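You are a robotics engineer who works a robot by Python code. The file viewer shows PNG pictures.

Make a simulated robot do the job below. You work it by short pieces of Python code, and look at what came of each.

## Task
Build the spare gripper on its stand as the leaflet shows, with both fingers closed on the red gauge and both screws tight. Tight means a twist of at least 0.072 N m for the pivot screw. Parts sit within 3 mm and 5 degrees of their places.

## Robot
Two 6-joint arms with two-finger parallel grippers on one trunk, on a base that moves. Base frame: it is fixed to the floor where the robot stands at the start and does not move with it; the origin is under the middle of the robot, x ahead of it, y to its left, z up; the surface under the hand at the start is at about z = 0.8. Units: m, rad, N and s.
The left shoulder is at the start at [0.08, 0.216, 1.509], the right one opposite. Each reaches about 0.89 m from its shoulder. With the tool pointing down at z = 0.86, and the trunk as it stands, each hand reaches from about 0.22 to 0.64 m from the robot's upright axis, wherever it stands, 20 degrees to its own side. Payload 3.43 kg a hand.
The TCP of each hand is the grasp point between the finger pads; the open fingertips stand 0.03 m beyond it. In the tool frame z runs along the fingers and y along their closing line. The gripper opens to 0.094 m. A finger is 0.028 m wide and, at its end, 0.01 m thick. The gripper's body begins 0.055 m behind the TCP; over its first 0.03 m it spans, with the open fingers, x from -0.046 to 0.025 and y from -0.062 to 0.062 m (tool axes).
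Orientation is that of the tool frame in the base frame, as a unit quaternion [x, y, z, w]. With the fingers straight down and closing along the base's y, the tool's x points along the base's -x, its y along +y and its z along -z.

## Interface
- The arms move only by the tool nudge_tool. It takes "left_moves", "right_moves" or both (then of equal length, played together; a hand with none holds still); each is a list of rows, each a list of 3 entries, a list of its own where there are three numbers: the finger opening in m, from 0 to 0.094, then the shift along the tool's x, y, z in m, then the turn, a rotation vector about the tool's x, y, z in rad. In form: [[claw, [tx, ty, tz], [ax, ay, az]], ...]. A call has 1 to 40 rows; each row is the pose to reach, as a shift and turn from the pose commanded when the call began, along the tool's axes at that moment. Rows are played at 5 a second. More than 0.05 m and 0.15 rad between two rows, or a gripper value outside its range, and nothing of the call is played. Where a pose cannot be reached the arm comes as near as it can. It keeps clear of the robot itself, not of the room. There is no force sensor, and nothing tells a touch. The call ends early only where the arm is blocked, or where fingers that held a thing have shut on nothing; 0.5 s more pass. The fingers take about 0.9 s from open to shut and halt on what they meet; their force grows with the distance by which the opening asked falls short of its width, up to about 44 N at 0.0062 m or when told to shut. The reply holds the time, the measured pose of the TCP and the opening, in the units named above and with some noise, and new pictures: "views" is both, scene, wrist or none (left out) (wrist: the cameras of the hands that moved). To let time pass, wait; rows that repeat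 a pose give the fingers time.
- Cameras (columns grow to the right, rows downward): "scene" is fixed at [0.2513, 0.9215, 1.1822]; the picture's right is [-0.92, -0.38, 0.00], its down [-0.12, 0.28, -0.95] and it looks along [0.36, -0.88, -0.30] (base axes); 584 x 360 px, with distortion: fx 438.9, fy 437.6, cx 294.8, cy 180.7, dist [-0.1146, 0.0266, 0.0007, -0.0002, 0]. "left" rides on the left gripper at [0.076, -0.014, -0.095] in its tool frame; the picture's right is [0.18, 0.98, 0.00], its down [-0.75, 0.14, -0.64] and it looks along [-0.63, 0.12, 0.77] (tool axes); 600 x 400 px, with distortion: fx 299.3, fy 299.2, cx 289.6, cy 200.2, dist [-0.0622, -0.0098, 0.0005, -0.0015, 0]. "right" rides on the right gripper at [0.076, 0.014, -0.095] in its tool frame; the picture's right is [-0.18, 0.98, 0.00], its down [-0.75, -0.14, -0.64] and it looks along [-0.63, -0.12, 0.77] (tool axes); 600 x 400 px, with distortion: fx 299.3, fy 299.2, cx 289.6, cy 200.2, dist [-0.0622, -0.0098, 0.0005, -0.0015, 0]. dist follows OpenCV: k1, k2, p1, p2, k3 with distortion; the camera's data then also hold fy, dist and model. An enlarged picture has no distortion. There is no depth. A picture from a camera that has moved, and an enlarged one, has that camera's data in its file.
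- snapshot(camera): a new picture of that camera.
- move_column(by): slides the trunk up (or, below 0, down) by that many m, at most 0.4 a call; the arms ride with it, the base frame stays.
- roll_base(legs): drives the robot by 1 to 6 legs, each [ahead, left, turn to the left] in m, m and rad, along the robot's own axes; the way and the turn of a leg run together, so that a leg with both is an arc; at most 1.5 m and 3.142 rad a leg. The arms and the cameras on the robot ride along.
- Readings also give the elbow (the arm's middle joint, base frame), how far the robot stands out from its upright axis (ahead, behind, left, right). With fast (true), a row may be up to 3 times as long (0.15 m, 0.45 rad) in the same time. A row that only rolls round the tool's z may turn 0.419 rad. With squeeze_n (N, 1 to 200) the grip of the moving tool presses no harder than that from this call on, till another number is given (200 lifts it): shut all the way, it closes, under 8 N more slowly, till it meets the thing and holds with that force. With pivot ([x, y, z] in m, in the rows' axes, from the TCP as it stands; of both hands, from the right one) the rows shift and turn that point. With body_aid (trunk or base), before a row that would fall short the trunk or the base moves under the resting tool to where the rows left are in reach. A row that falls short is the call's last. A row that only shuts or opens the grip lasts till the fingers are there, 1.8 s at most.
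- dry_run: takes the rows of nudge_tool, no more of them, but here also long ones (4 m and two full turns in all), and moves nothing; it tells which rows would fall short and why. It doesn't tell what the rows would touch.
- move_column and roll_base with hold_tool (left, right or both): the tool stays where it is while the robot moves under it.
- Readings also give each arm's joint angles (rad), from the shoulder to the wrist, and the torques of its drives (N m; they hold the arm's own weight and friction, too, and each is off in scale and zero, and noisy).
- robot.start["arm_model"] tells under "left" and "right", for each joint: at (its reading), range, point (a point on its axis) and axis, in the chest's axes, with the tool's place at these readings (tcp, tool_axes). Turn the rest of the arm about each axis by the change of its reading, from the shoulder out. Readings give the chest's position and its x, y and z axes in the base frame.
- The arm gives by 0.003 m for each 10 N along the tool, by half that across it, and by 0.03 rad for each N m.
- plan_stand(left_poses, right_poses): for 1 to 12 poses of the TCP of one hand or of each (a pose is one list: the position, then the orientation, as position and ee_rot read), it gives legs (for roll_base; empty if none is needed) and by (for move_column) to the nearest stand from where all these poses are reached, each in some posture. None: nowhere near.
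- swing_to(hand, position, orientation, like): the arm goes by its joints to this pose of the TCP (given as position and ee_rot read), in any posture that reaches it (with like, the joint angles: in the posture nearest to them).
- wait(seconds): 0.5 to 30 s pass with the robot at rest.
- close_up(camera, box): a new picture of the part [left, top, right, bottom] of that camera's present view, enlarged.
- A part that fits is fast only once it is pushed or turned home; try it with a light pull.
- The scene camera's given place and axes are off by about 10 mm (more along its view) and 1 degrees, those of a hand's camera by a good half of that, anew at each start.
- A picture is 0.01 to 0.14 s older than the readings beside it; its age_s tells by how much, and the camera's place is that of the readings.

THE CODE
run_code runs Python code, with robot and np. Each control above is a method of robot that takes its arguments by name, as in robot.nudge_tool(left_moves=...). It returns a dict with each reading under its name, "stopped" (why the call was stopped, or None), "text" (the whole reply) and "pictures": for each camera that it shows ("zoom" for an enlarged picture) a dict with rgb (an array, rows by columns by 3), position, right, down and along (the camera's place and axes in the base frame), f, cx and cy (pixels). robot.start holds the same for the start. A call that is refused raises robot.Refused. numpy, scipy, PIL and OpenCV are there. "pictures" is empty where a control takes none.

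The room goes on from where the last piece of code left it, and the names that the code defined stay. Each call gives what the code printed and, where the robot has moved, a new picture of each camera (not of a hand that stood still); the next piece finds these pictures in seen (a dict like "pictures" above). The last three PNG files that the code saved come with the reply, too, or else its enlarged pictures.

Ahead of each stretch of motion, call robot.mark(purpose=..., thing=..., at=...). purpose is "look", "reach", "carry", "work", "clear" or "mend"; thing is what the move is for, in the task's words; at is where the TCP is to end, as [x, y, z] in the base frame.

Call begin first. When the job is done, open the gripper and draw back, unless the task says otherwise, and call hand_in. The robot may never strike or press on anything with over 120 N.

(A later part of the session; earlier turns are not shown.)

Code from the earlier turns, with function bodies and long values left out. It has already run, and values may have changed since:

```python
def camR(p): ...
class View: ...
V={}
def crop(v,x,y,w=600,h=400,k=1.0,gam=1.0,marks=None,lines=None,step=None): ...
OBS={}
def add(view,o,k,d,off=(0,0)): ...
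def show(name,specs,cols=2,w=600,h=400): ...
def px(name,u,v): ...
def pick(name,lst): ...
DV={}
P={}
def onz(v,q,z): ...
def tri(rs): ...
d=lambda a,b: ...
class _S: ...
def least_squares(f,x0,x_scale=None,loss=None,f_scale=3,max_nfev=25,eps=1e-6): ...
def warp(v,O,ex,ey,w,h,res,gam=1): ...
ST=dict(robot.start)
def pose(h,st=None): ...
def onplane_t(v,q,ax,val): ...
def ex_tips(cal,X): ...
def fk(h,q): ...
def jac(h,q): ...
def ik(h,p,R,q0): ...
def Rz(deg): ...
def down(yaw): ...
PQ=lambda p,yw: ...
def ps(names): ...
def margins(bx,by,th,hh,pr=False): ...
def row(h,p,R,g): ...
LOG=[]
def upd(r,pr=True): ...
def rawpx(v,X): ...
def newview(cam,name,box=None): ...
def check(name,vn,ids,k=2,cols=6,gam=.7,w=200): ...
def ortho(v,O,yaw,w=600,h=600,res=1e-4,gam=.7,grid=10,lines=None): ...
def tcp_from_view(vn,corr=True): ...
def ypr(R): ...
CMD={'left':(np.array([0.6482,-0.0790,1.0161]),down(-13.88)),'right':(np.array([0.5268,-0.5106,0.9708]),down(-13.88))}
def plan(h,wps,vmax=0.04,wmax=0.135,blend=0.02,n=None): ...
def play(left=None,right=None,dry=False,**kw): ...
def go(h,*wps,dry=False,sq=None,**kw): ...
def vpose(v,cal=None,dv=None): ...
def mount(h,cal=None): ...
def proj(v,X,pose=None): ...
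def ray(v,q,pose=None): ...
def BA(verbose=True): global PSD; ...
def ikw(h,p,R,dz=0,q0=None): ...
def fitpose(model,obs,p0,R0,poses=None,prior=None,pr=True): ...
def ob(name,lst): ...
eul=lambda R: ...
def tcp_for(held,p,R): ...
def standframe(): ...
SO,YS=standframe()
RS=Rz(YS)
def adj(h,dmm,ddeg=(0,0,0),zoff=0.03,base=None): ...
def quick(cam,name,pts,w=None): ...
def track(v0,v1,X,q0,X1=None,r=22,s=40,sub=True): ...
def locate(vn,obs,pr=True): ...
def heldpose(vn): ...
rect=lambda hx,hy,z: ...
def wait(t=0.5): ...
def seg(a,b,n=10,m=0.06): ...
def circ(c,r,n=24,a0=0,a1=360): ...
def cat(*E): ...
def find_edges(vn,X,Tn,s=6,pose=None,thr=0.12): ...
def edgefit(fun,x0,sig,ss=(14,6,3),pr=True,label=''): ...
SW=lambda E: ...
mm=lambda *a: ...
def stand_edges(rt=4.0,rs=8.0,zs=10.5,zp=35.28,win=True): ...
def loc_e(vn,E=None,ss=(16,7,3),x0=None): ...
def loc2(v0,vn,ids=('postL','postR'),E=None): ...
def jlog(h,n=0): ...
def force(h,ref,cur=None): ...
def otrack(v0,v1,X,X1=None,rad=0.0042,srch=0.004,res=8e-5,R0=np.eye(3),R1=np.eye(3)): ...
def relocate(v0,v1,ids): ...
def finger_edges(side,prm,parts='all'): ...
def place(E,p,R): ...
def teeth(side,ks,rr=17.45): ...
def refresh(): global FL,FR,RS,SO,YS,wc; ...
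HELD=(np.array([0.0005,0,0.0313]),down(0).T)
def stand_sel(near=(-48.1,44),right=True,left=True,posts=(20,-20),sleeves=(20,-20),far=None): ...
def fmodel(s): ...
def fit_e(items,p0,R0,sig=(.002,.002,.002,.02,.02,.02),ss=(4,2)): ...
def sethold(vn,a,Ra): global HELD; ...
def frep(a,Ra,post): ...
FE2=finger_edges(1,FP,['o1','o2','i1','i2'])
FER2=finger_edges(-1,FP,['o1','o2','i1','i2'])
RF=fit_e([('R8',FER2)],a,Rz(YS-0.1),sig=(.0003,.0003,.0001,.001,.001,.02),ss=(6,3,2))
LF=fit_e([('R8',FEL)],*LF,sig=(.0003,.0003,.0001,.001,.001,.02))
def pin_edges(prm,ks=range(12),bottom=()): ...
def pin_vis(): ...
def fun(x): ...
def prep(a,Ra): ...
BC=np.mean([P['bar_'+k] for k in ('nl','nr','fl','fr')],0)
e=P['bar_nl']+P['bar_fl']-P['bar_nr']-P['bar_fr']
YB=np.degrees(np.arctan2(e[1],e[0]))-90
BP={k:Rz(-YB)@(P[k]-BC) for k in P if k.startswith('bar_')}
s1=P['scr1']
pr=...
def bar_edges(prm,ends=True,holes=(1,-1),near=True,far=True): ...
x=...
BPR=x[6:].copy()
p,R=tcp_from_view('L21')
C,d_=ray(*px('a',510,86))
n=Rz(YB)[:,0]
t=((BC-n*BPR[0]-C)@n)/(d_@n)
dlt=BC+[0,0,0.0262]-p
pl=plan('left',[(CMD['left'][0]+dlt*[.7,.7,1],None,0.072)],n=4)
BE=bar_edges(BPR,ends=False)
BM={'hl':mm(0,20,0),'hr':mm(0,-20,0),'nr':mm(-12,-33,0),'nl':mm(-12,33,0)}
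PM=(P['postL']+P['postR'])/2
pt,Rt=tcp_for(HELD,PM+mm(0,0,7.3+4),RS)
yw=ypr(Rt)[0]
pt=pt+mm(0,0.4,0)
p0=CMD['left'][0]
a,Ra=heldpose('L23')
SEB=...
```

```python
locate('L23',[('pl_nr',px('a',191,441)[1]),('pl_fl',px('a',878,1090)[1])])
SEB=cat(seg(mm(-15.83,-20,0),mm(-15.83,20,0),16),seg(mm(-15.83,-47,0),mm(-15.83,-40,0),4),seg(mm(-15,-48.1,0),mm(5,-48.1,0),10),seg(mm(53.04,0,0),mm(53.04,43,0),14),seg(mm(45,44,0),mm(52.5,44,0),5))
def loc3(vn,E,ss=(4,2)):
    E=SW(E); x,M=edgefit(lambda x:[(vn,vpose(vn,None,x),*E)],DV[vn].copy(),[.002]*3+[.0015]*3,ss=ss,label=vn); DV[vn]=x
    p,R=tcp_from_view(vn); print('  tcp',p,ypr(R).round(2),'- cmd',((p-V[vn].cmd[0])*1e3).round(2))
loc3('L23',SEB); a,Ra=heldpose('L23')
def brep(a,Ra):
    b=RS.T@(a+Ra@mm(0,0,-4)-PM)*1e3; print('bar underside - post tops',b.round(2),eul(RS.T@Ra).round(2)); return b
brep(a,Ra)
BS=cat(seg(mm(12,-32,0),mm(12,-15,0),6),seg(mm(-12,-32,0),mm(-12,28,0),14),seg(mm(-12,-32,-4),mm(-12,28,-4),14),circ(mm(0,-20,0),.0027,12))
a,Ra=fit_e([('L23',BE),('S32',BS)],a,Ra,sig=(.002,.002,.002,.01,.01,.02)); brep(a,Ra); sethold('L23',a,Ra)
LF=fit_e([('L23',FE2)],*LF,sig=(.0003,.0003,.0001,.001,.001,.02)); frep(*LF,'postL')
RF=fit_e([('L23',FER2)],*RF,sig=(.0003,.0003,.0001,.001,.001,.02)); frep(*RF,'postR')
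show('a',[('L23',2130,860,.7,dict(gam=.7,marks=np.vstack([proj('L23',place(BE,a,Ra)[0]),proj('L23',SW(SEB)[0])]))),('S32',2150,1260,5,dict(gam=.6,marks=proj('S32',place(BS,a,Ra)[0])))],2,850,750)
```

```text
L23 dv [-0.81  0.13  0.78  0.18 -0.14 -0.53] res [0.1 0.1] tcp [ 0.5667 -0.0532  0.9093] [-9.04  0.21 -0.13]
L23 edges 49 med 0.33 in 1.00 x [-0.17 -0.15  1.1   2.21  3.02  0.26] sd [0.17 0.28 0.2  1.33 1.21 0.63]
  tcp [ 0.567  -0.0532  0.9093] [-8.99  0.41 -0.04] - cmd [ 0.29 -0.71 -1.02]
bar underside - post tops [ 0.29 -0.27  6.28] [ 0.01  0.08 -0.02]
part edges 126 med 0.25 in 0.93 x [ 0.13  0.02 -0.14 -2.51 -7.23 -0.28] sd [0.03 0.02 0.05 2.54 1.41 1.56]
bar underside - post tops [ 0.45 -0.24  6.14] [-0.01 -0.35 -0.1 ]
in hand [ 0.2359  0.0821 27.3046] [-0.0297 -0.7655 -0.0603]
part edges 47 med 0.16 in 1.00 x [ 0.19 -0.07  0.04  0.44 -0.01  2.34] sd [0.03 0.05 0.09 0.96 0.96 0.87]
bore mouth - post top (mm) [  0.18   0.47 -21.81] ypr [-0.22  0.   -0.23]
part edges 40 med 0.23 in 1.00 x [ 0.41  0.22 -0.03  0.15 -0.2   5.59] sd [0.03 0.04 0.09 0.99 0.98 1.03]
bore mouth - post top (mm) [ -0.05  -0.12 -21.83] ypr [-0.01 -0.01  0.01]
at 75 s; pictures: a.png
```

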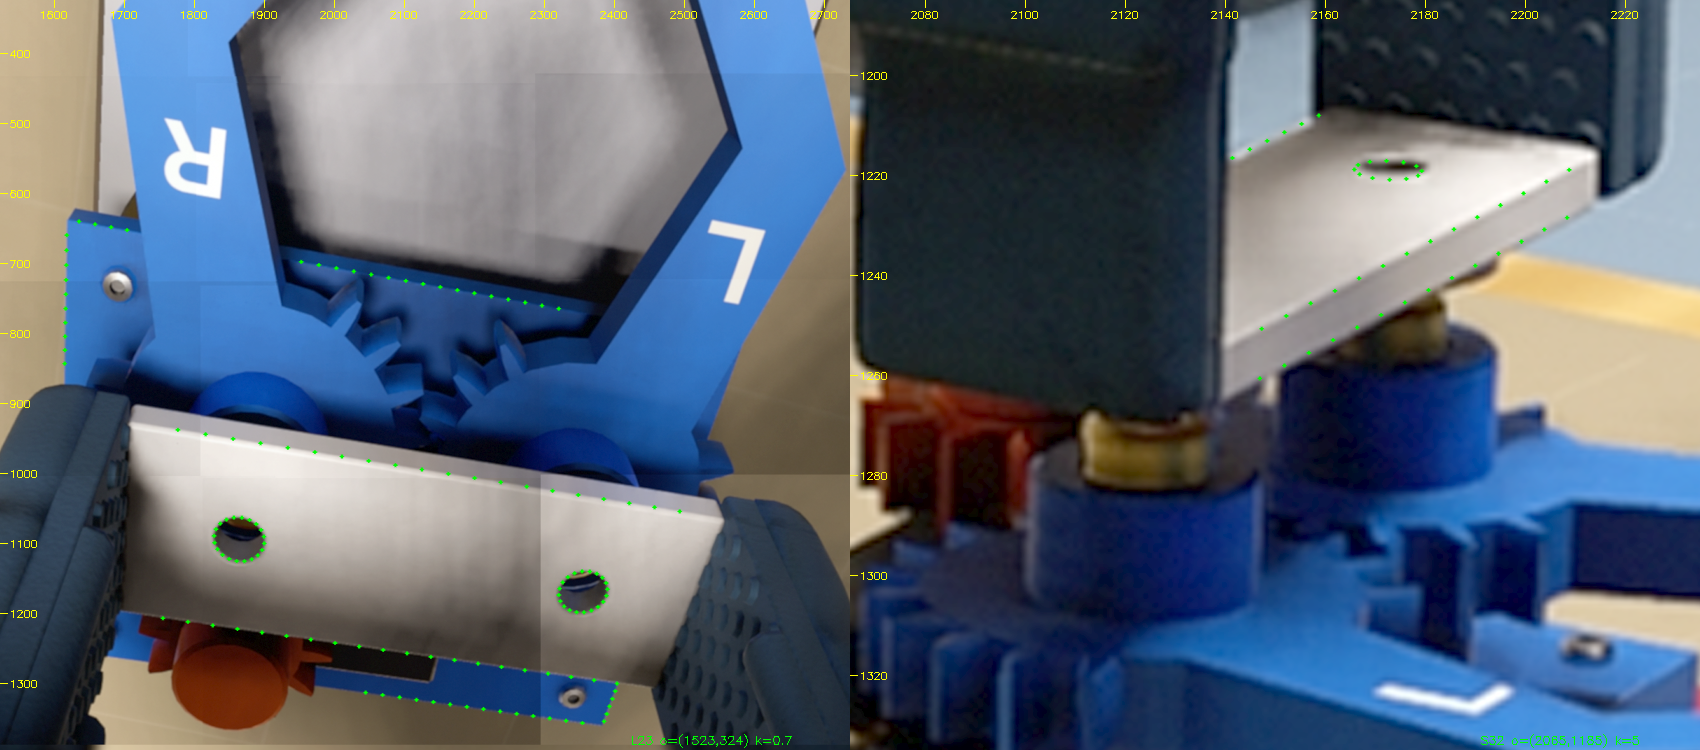

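```python
REF=LOG[-1:]
w1=adj('left',(-0.5,0.1,-1.5)); w2=adj('left',(0,0,-6.6),base=w1)
play(left=[(*w1,0.0)]+[(w1[0]+(w2[0]-w1[0])*t,w1[1],0.0) for t in (.2,.45,.75,1)])
print('F',force('left',REF))
newview('left','L24',(205,55,390,210)); quick('scene','S33',[PM+mm(-15,0,0)])
def cornerloc(v0,v1,ids):
    o=[]; DV[v1]=np.zeros(6)
    for X in ids:
        q,m=otrack(v0,v1,X,rad=0.0035,srch=0.003)
        if m>0.6: P['_%d'%len(o)]=X; o.append(('_%d'%len(o),q))
        else: print('lost',round(m,2))
    if o: locate(v1,o,False)
BOLT=lambda x,y:SO+RS@mm(x,y,0.5)
cornerloc('L23','L24',[BOLT(-9,-41),BOLT(47,38)]); loc3('L24',SEB); a,Ra=heldpose('L24'); brep(a,Ra)
a,Ra=fit_e([('L24',BE),('S33',BS)],a,Ra,sig=(.002,.002,.002,.01,.01,.02)); brep(a,Ra)
show('a',[('L24',2130,900,.7,dict(gam=.7,marks=np.vstack([proj('L24',place(BE,a,Ra)[0]),proj('L24',SW(SEB)[0])]))),('S33',2150,1260,5,dict(gam=.6,marks=proj('S33',place(BS,a,Ra)[0])))],2,850,750)
```

```text
t 76.4 rows 5 stopped None
  * left joints allow a turn about the tool's z of [3.491, -2.269]
  left cmd [ 0.5663 -0.0523  0.9023] err mm [ 0.6 -0.3  2.1] ypr [-9.06  0.33 -0.14] open 0.065 
    q [-0.536, 0.061, 0.0, 1.768, 0.003, -1.831, 0.62] tq [1.46, 10.05, 0.94, 5.77, -0.08, 0.21, -0.14]
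F [-1.  -0.   2.9]
L24 edges 49 med 0.18 in 0.98 x [ 0.08  0.81 -0.94  1.08  2.62  1.54] sd [0.16 0.27 0.19 1.32 1.17 0.63]
  tcp [ 0.5664 -0.0528  0.9039] [-9.03  0.29 -0.05] - cmd [ 0.13 -0.52  1.6 ]
bar underside - post tops [-0.17  0.01  0.66] [-0.04 -0.48 -0.11]
part edges 126 med 0.34 in 0.92 x [ 0.09  0.01 -0.16  0.19  0.78 -0.06] sd [0.03 0.02 0.06 2.65 1.44 1.65]
bar underside - post tops [-0.08  0.03  0.5 ] [-0.05 -0.43 -0.11]
at 76 s; pictures: scene, left, a.png
```

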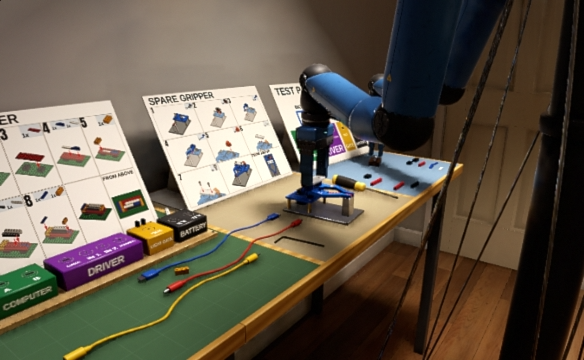

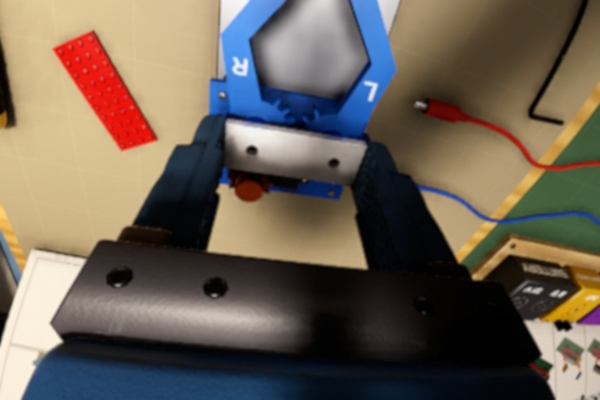

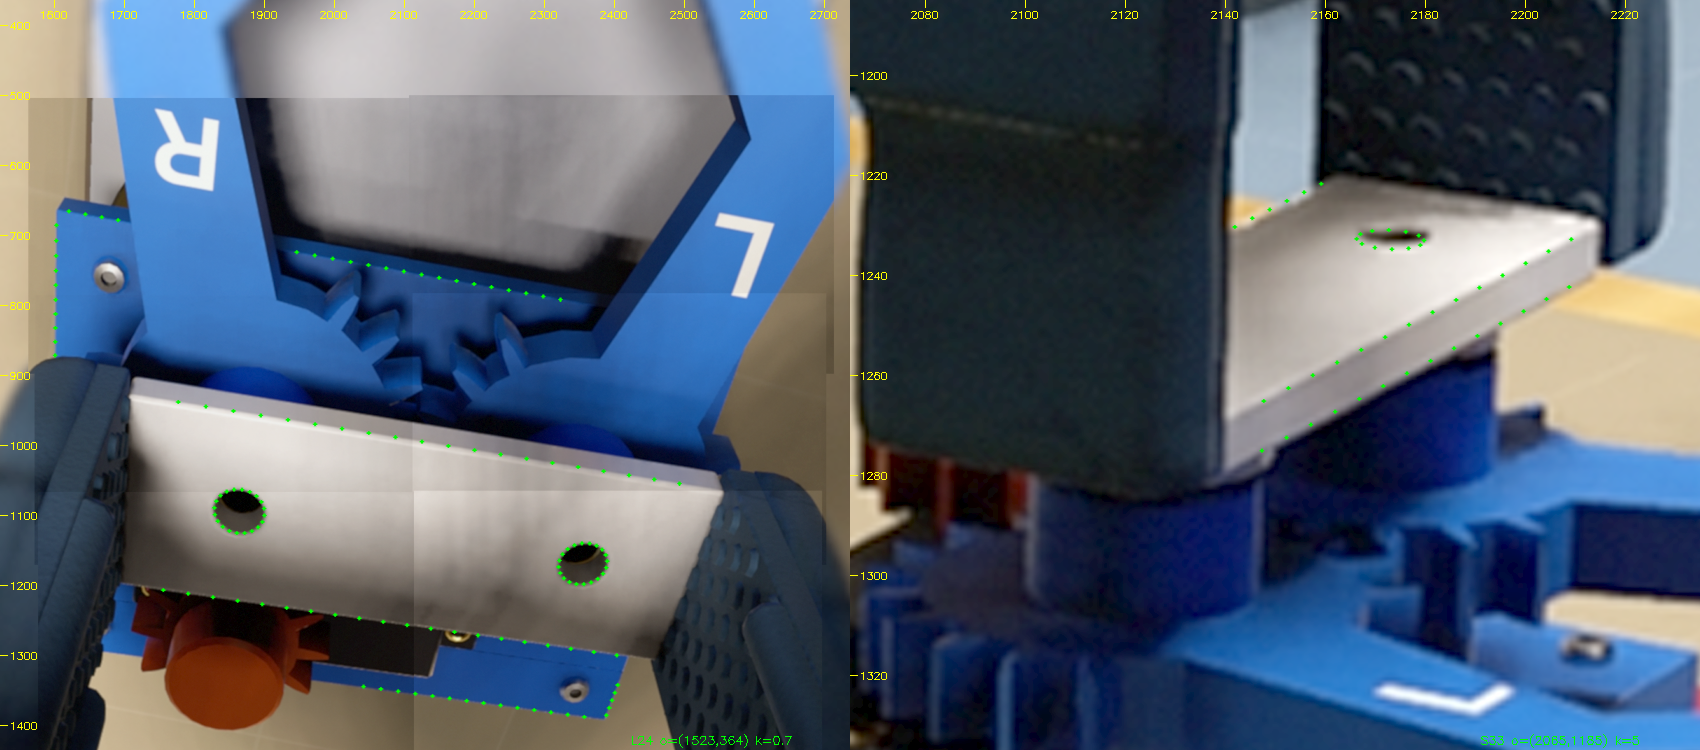

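```python
BAR=(a.copy(),Rz(YS-0.05))
robot.mark(purpose='clear',thing='cover bar',at=[0.62,0.2,0.98])
play(left=[(*CMD['left'],0.076)])
p0=CMD['left'][0]
go('left',(p0+[0,0.002,0.035],None,0.08),((0.62,0.2,0.975),down(-14),0.08),blend=0.025)
newview('right','R16',(215,15,345,175)); quick('scene','S34',[P['scr1'],PM+mm(-30,0,0)])
check('a','R16',['wd_nr','wd_fr','scr1','scr2'],w=300,cols=4,gam=.5)
show('b',[('R16',2050,700,1,dict(gam=.5)),('S34',2515,1100,7,dict(gam=.6))],2,750,1000)
show('c',[('S34',2190,1290,3.5,dict(gam=.7,marks=proj('S34',place(bar_edges(BPR),*BAR)[0])))],1,1500,700)
```

```text
t 77.6 rows 1 stopped None
  * left joints allow a turn about the tool's z of [3.491, -2.269]
  left cmd [ 0.5663 -0.0523  0.9023] err mm [-0.4 -0.8  1.2] ypr [-9.06  0.34 -0.03] open 0.0762 
    q [-0.536, 0.061, 0.0, 1.765, 0.002, -1.827, 0.62] tq [1.06, 10.44, 0.95, 6.81, -0.06, 0.08, -0.18]
DRY 10 left hand would fall short: row 7, 8, 9, 10 (row 7: joint 5 at its end (1 is at the shoulder); short by 0.025 m and 0.017 rad; the last pose is in reach with the trunk moved by 0.05 m; with body_aid the robot looks for a place from which the rows are in reach)
at 78 s; pictures: scene, left, a.png, b.png, c.png
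```

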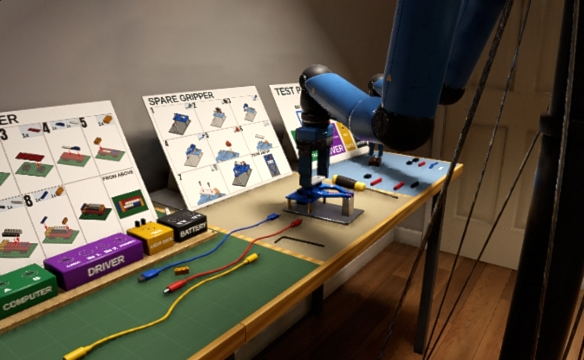

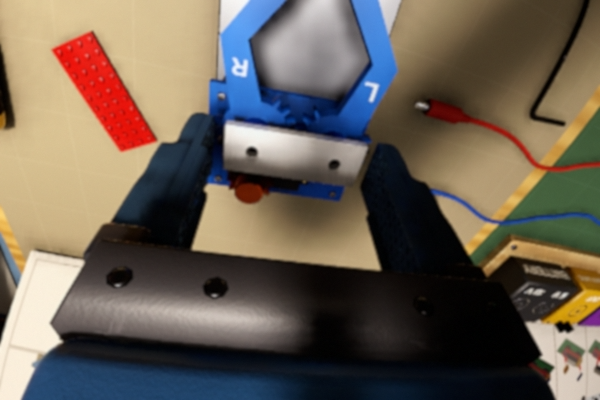

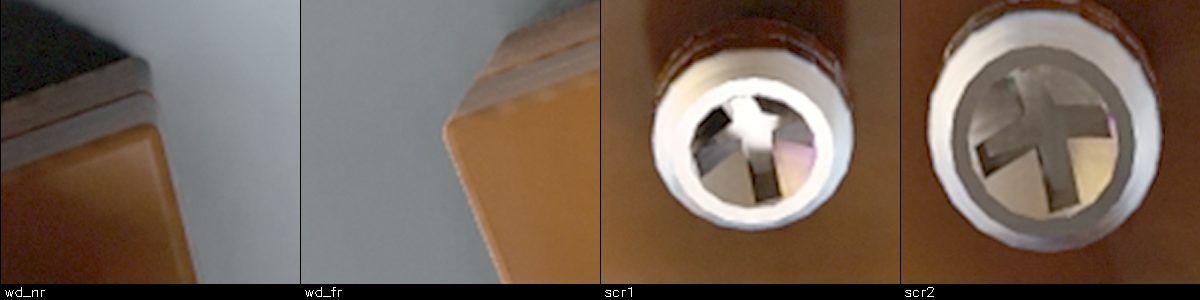

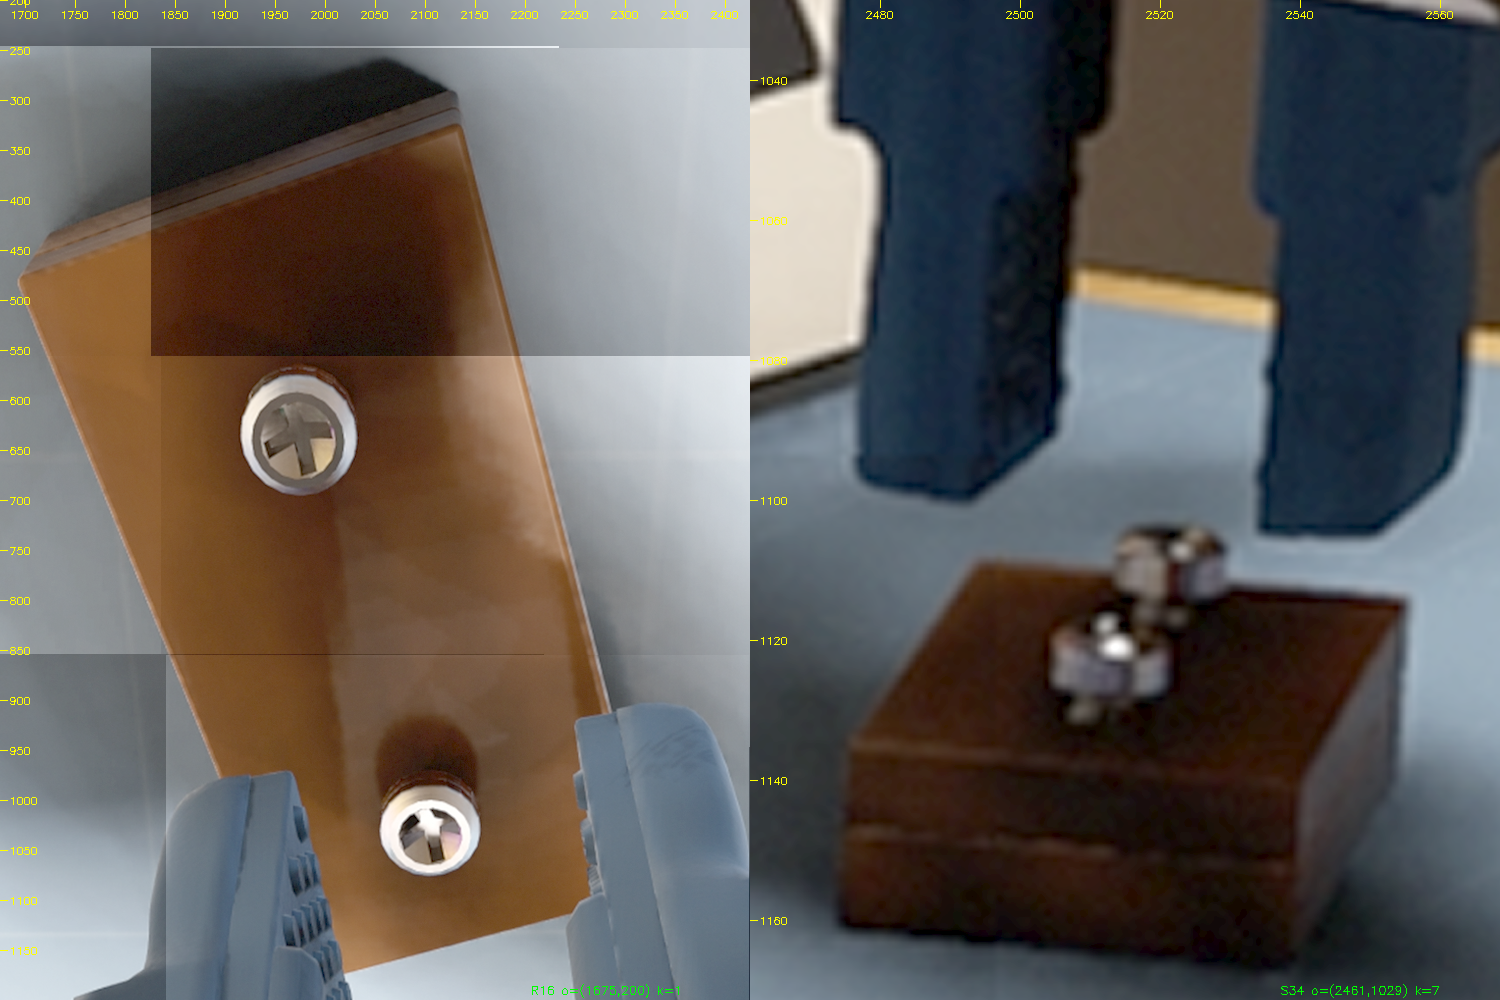

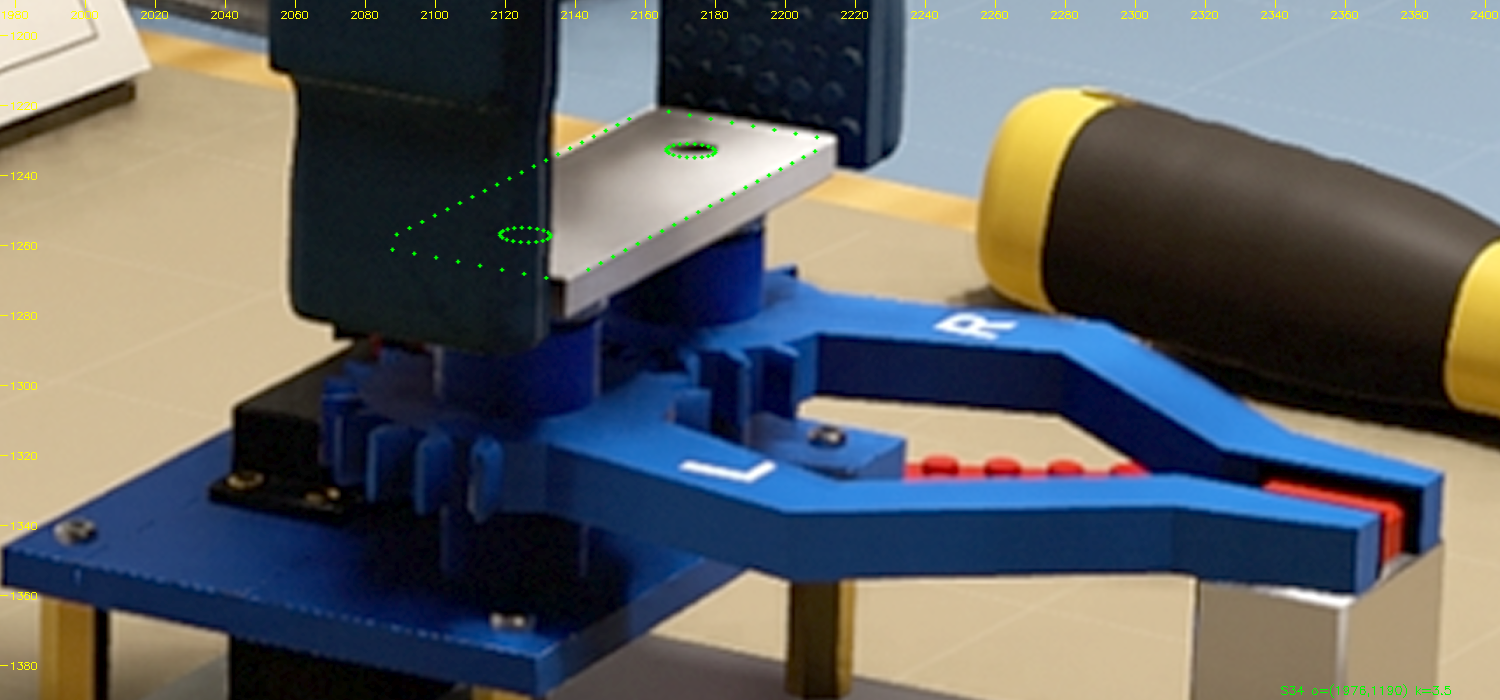

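```python
pick('a',[('wd_nr',159,121),('wd_fr',443,122),('scr1',754,149),('scr2',1043.5,142)])
newview('left','L25',(205,55,390,210))
cornerloc('L24','L25',[BOLT(-9,-41),BOLT(47,38)]); loc3('L25',SEB)
BAR=fit_e([('L25',bar_edges(BPR)),('S34',BS)],*BAR,sig=(.002,.002,.002,.002,.002,.02)); brep(*BAR)
# head rings
for vn in ('R0','R1','R16'):
    for k in ('scr1','scr2'):
        c0=onz(vn,OBS[(vn,k)],P[k][2])
        x,M=edgefit(lambda x:[(vn,None,*cat(circ(c0+np.r_[x[:2],0],x[2],24),circ(c0+np.r_[x[:2],0],x[3],24)))],np.r_[0,0,mm(3.75,3.0)],[.0005,.0005,.0002,.0002],ss=(2,1.5),label=vn+k)
        if vn=='R16': OBS[(vn,k)]=proj(vn,c0+np.r_[x[:2],0]); RING=x[2:]
SO_old=SO.copy()
BA(['postL','postR','scr1','scr2','wd_nr']); refresh(); dW=SO-SO_old; print(dW*1e3)
BAR=(BAR[0]+dW,BAR[1]); PM=(P['postL']+P['postR'])/2
p,R=tcp_from_view('R16'); print(p,ypr(R),'screw in tool',R.T@(P['scr1']-p)*1e3)
def tipmarks(p,R,g): return np.array([p+R@[x,s*(g/2+0.0002),0.03] for x in (-.0137,.0137) for s in (1,-1)])
def headlines(c,R=np.eye(3)): return [place(circ(mm(0,0,z),r*1e-3,25,0,359.9),c,R)[0] for z,r in ((0,3.75),(-4.2,4.75))]
show('b',[('S34',2515,1110,12,dict(gam=.6,marks=proj('S34',tipmarks(p,R,0.0213)),lines=[proj('S34',L) for L in headlines(P['scr1'])])),('S0',2515,1120,12,dict(gam=.6))],2,800,700)
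```

```text
L25 edges 48 med 0.25 in 1.00 x [-0.87  0.57  0.94  1.4   2.67  0.88] sd [0.16 0.27 0.2  1.33 1.18 0.64]
  tcp [ 0.5666 -0.053   0.9022] [-9.02  0.34 -0.02] - cmd [ 0.3  -0.7  -0.09]
part edges 142 med 0.31 in 0.95 x [-0.11 -0.11  0.02 -2.74 -2.43 -0.25] sd [0.02 0.01 0.04 1.35 1.1  0.9 ]
bar underside - post tops [-0.2  -0.09  0.52] [-0.06 -0.16 -0.13]
R0scr1 edges 47 med 0.72 in 0.66 x [0.09 0.1  4.1  3.15] sd [0.04 0.03 0.03 0.03]
R0scr2 edges 48 med 0.80 in 0.67 x [ 0.39 -0.18  3.35  3.15] sd [0.04 0.03 0.04 0.03]
R1scr1 edges 48 med 0.28 in 0.94 x [ 0.16 -0.08  3.6   2.84] sd [0.02 0.02 0.02 0.02]
R1scr2 edges 48 med 0.61 in 0.62 x [-0.07 -0.15  4.14  3.19] sd [0.02 0.03 0.03 0.03]
R16scr1 edges 47 med 0.16 in 0.98 x [0.09 0.12 3.66 2.87] sd [0.01 0.01 0.01 0.01]
R16scr2 edges 47 med 0.15 in 0.96 x [0.04 0.03 3.64 2.91] sd [0.01 0.01 0.01 0.01]
scene mm/mrad [  7.67   2.41  28.65  16.93  26.43 -10.25  -0.87] sd [0.96 1.03 1.59 0.91 0.84 1.1  1.63]
left mm/mrad [-2.75  1.17 -0.09 -0.87  4.4   8.69 -0.87] sd [0.19 0.25 0.56 1.28 1.   0.81 1.27]
right mm/mrad [-4.58  5.16 -4.68  7.93  2.51  4.97 -1.43] sd [0.23 0.33 0.6  1.86 1.24 0.92 1.57]
L0 31 rms 0.70 dv [-0.12 -0.3   0.62 -0.36  0.56 -0.08] []
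L1 18 rms 0.43 dv [-0.36 -0.95 -0.06 -0.58  0.23 -0.64] []
L15 7 rms 0.41 dv [ 0.31 -0.09  1.12 -0.9   0.09  1.12] []
L2 3 rms 0.35 dv [-0.06  0.25  1.22 -0.33 -0.18 -0.04] []
L20 4 rms 0.19 dv [ 0.19  0.8   0.09  0.31 -0.1   0.18] []
L3 13 rms 0.22 dv [-0.08 -0.45 -0.12 -0.36 -0.05 -0.36] []
L5 10 rms 0.29 dv [ 0.09  0.88 -0.16  0.52  0.36 -0.09] []
R0 22 rms 0.74 dv [-0.17 -0.69  0.17  0.46  0.49 -1.03] []
R1 12 rms 0.86 dv [-0.23  0.44  0.26  0.37 -0.23 -0.95] []
R16 4 rms 1.01 dv [ 0.17  0.55 -1.36 -0.01 -0.41  1.05] []
R2 4 rms 0.23 dv [ 0.43 -0.46 -0.75 -0.27 -0.19  0.35] []
S0 40 rms 0.55 dv [ 0.  0. -0.  0.  0.  0.] []
S1 2 rms 0.46 dv [-0. -0.  0. -0. -0. -0.] []
S3 10 rms 0.56 dv [ 0.  0. -0.  0.  0.  0.] []
postL [ 0.5694 -0.0331  0.8719] [0.3 0.3 0.5]
postR [ 0.5631 -0.0726  0.8719] [0.3 0.3 0.5]
scr1 [ 0.5178 -0.5541  0.8205] [0.4 0.5 0.6]
scr2 [ 0.5197 -0.5899  0.8205] [0.4 0.5 0.6]
wd_nr [ 0.5028 -0.6067  0.8137] [0.5 0.5 0.6]
[ 0.5662 -0.0529  0.8367] -9.016263565865842
[ 0.0092 -0.0812 -0.0093]
[ 0.5151 -0.5548  0.8632] [86.9421  0.0769  0.0308] screw in tool [-0.9177 -2.7211 42.6926]
at 78 s; pictures: b.png
```

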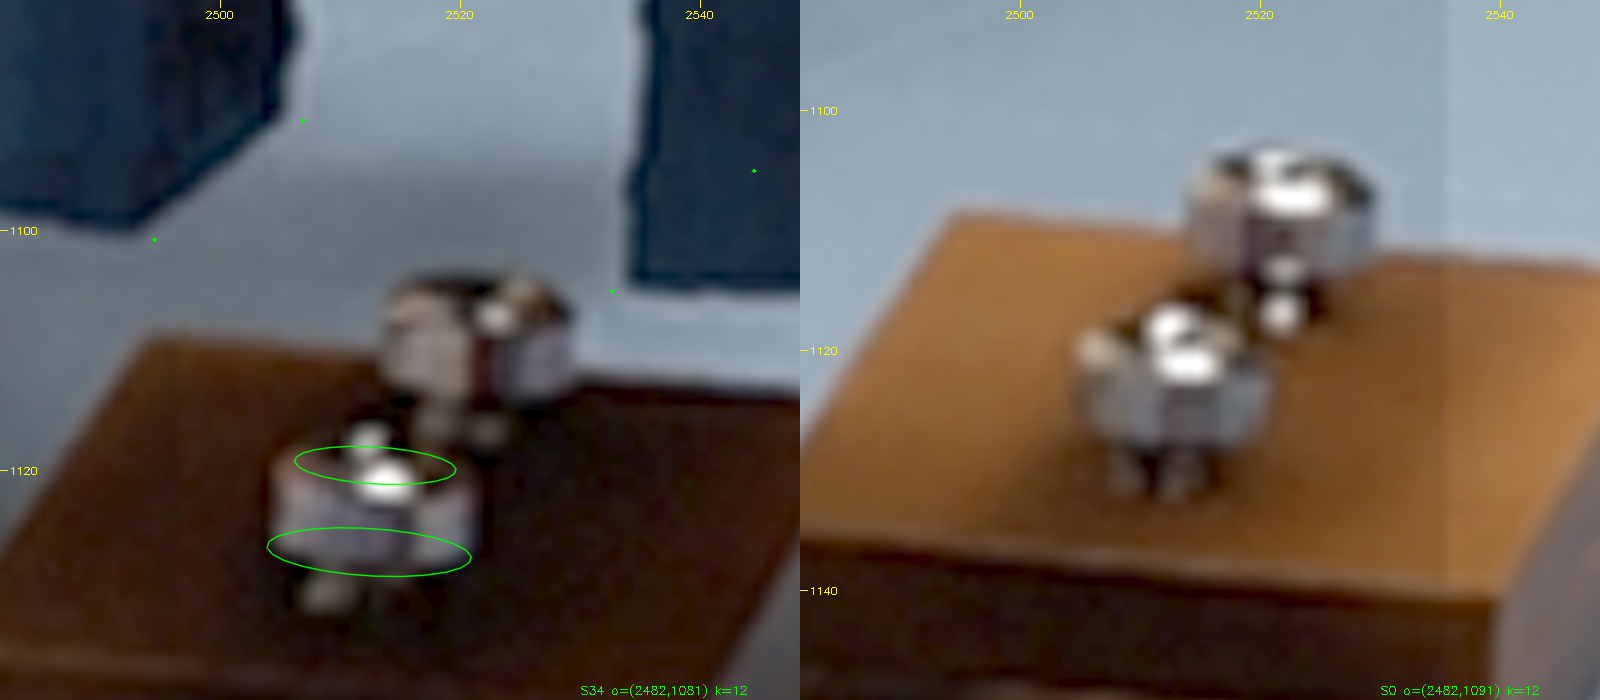

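```python
robot.mark(purpose='reach',thing='first screw',at=[float(P['scr1'][0]),float(P['scr1'][1]),0.8472])
p0=CMD['left'][0]
pl=plan('left',[(p0+[0,0.002,0.03],None,0.08),((0.68,0.15,0.94),down(-14),0.08)],blend=0.02)
dlt=P['scr1']+mm(0,0,26.7)-p; print(dlt)
pr=plan('right',[(CMD['right'][0]+dlt-mm(0.8,0.3,0.3),None,0.016)],n=5)
play(left=pl,right=pr)
newview('right','R17',(215,20,345,180)); quick('scene','S35',[P['scr1']])
def headE(c,R=np.eye(3)): return place(cat(circ([0,0,0],RING[0],24),circ([0,0,0],RING[1],24)),c,R)
WE=cat(seg(P['wd_fr'],P['wd_fr']*.5+P['wd_fl']*.5,12,.1),seg(P['wd_nr'],P['wd_nr']*.5+P['wd_nl']*.5,12,.1))
def locw(v0,vn,ids):
    relocate(v0,vn,ids); E=cat(*[headE(P[k]) for k in ids if k[:3]=='scr'],WE)
    x,M=edgefit(lambda x:[(vn,vpose(vn,None,x),*E)],DV[vn].copy(),[.002]*3+[.0015]*3,ss=(3,2),label=vn); DV[vn]=x
locw('R16','R17',['scr1','scr2'])
p,R=tcp_from_view('R17'); print(p,ypr(R),'screw in tool',R.T@(P['scr1']-p)*1e3)
show('b',[('S35',2515,1110,12,dict(gam=.5,marks=proj('S35',tipmarks(p,R,ST['right_opening']+.0013)),lines=[proj('S35',L) for L in headlines(P['scr1'])])),('R17',2100,900,1.2,dict(gam=.5))],2,800,700)
```

```text
[ 0.0027  0.0007 -0.016 ]
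t 79.8 rows 9 stopped None
  * left joints allow a turn about the tool's z of [2.793, -2.967]
  * right joints allow a turn about the tool's z of [5.236, -0.524]
  left cmd [0.68 0.15 0.94] err mm [1.6 1.9 0.5] ypr [-13.89  -0.01  -0.11] open 0.0801 
    q [0.089, 0.112, 0.0, 1.82, 0.002, -1.93, -0.091] tq [0.51, 11.82, 0.76, 6.79, -0.14, 0.1, -0.06]
  right cmd [ 0.5194 -0.5547  0.8477] err mm [-0.9  0.3  1.7] ypr [86.92  0.08  0.08] open 0.0152 
    q [0.576, 0.342, 0.0, 1.216, -0.002, -1.557, -2.335] tq [-0.17, 15.29, -0.08, 5.72, -0.18, -0.01, -0.08]
lost scr1 0.67
R17 edges 120 med 0.43 in 0.82 x [-1.14 -0.07 -1.01  0.49 -2.87 -1.75] sd [0.14 0.13 0.14 1.22 1.13 0.44]
[ 0.519  -0.5546  0.8472] [86.8171  0.0876 -0.1363] screw in tool [-0.489   1.2794 26.6673]
at 80 s; pictures: scene, right, left, b.png
```

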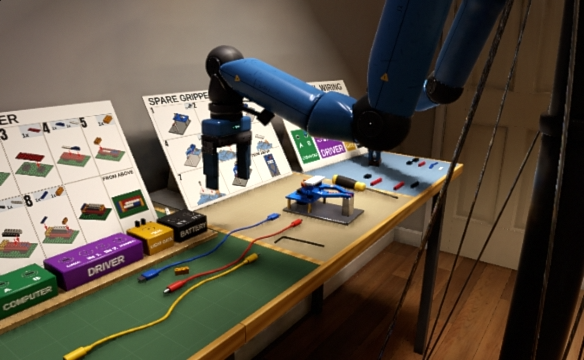

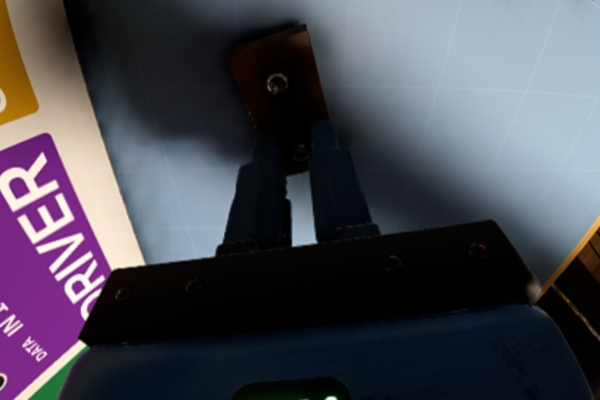

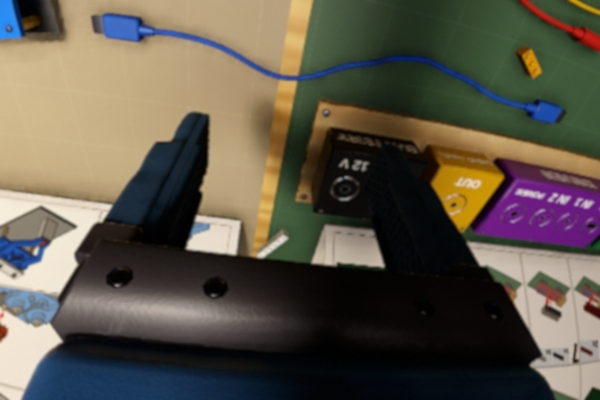

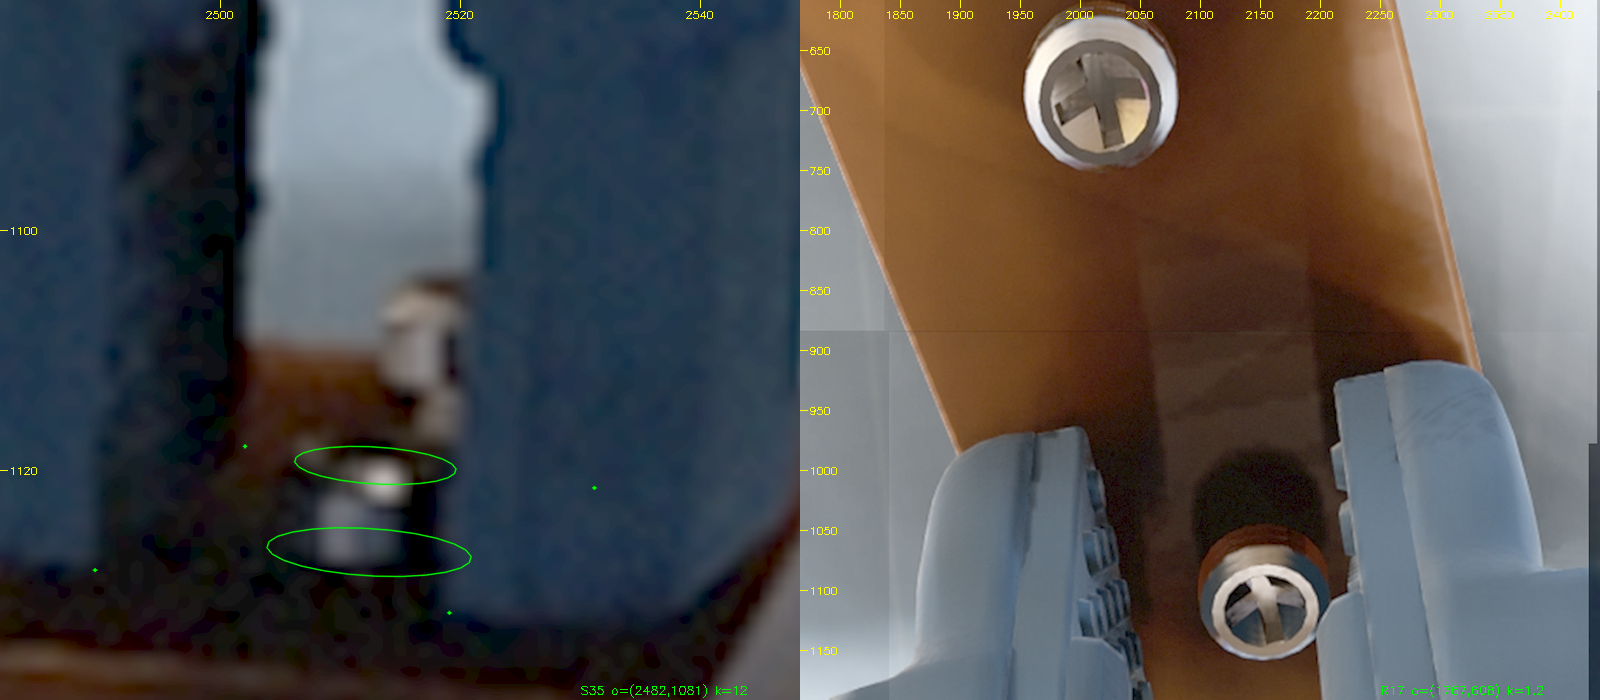

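```python
pl=plan('right',[(CMD['right'][0]+CMD['right'][1]@mm(-0.3,1.0,0),None,0.016)],n=2); pl.append((*pl[-1][:2],0.0))
play(right=pl,squeeze_n=22)
newview('right','R18',(215,20,345,180)); quick('scene','S36',[P['scr1']])
locw('R17','R18',['scr2'])
p,R=tcp_from_view('R18'); print(p,ypr(R),'screw in tool',R.T@(P['scr1']-p)*1e3)
q,m=otrack('R17','R18',P['scr1'],rad=.0036,srch=.002); c0=onz('R18',q,P['scr1'][2])
x,M=edgefit(lambda x:[('R18',None,*headE(c0+x))],np.zeros(3),[.001,.001,.0001],ss=(3,2)); c0=c0+x; print(m,R.T@(c0-p)*1e3)
HELD=(R.T@(c0-p),R.T)
show('b',[('S36',2515,1110,12,dict(gam=.5,marks=proj('S36',tipmarks(p,R,ST['right_opening']+.0013)),lines=[proj('S36',L) for L in headlines(P['scr1'])])),('R18',2130,1060,2.5,dict(gam=.5,lines=[proj('R18',L) for L in headlines(c0)]))],2,800,700)
```

```text
t 81.4 rows 3 stopped None
  * right joints allow a turn about the tool's z of [5.236, -0.524]
  right cmd [ 0.5184 -0.5544  0.8477] err mm [0.8 0.5 0.9] ypr [86.92  0.08  0.08] open 0.0077 
    q [0.576, 0.34, 0.0, 1.218, -0.002, -1.559, -2.335] tq [0.33, 15.31, -0.26, 5.53, -0.12, 0.11, -0.07]
R18 edges 72 med 0.16 in 0.93 x [-0.18 -0.28  0.23 -0.22  1.77 -1.02] sd [0.14 0.18 0.11 1.45 1.06 0.94]
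[ 0.518  -0.5546  0.8484] [86.8279  0.1196  0.2612] screw in tool [-0.4826  0.0765 27.8664]
 edges 42 med 0.40 in 0.83 x [-0.02  0.07  0.02] sd [0.02 0.06 0.1 ]
0.7834933996200562 [-1.0441 -0.19   27.8444]
at 81 s; pictures: scene, right, b.png
```

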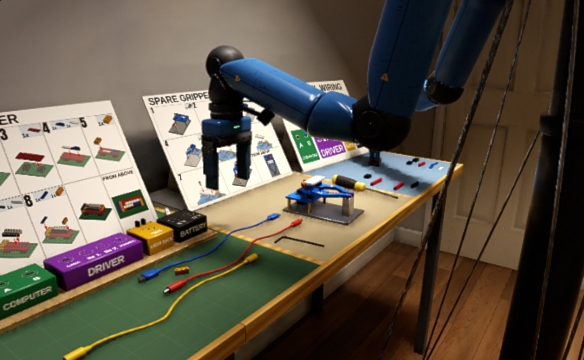

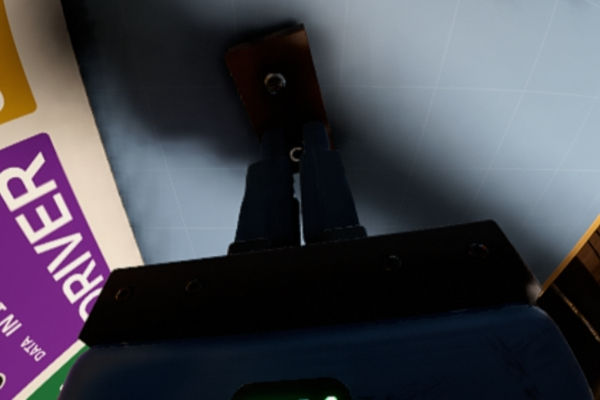

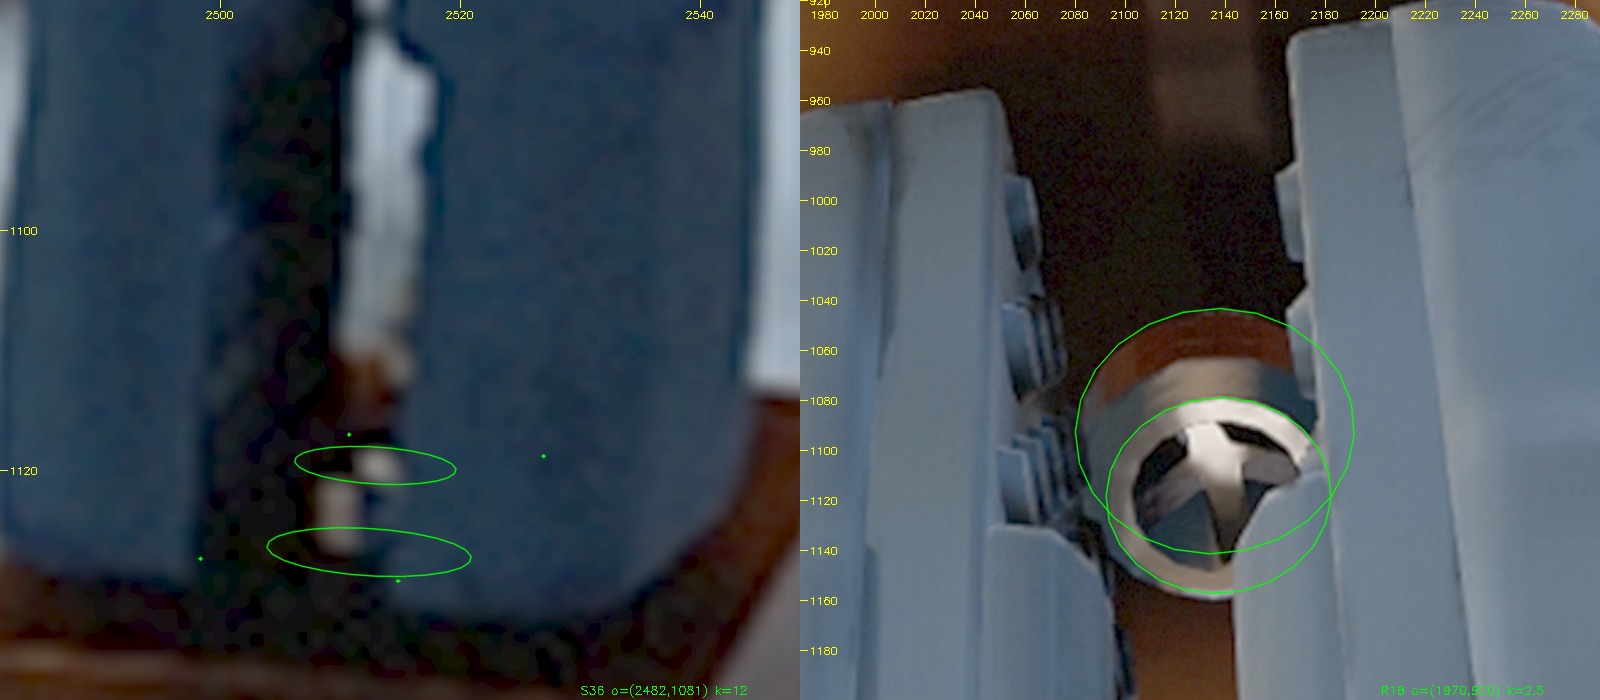

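```python
QH=proj('R18',c0)
ht=onplane_t('R18',QH,2,0.0266); print(ht*1e3); HELD=(ht,down(0).T)
HOLE={'L':BAR[0]+BAR[1]@mm(0,20,0),'R':BAR[0]+BAR[1]@mm(0,-20,0)}
for k in HOLE: HOLE[k][:2]=(HOLE[k][:2]+P['post'+k][:2])/2
print(HOLE)
YW=189
pt=HOLE['L']+mm(0,0,4+19)-down(YW)@ht-mm(0.6,0.8,0); print(pt)
robot.mark(purpose='carry',thing='first screw',at=[float(pt[0]),float(pt[1]),0.912])
p0=CMD['right'][0]
go('right',(p0+[0,0,0.022],None),n=4)
go('right',(p0+[0.001,0.01,0.065],down(93)),(np.r_[p0[:2]*.5+pt[:2]*.5,0.935],down(140)),(pt+[0,-0.003,0.012],down(YW)),(pt,down(YW)),blend=0.025)
newview('right','R19',(215,60,400,230)); quick('scene','S37',[HOLE['L']+mm(-10,0,10)])
p,R=tcp_from_view('R19'); print(p,ypr(R)); a,Ra=heldpose('R19')
show('a',[('R19',2230,1150,1.1,dict(gam=.6,lines=[proj('R19',L) for L in headlines(a)],marks=proj('R19',place(bar_edges(BPR),*BAR)[0])))],1,1200,1050)
show('b',[('S37',2130,1220,7,dict(gam=.6,marks=proj('S37',tipmarks(p,R,ST['right_opening']+.0013)),lines=[proj('S37',L) for L in headlines(a)]))],1,1100,800)
```

```text
[-0.3061 -0.0964 26.6   ]
{'L': array([ 0.5693, -0.0331,  0.8764]), 'R': array([ 0.563 , -0.0726,  0.8765])}
[ 0.569 -0.034  0.926]
t 82.6 rows 4 stopped None
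  * right joints allow a turn about the tool's z of [5.236, -0.524]
  right cmd [ 0.5184 -0.5544  0.8697] err mm [ 0.6 -0.3  0.8] ypr [86.92  0.08  0.08] open 0.008 
    q [0.578, 0.335, 0.0, 1.295, -0.002, -1.63, -2.337] tq [0.6, 15.24, -0.31, 5.6, -0.11, -0.03, -0.11]
t 86.3 rows 17 stopped None
  * right joints allow a turn about the tool's z of [5.76, 0.0]
  right cmd [ 0.569 -0.034  0.926] err mm [-0.4  0.1  1.7] ypr [-171.05   -0.25    0.21] open 0.008 
    q [-0.681, 0.173, 0.0, 1.698, -0.002, -1.878, -2.859] tq [0.61, 11.72, -0.08, 5.84, -0.03, 0.11, -0.09]
[ 0.5691 -0.0332  0.9277] [-171.057    -0.2883    0.2637]
at 86 s; pictures: scene, right, a.png, b.png
```

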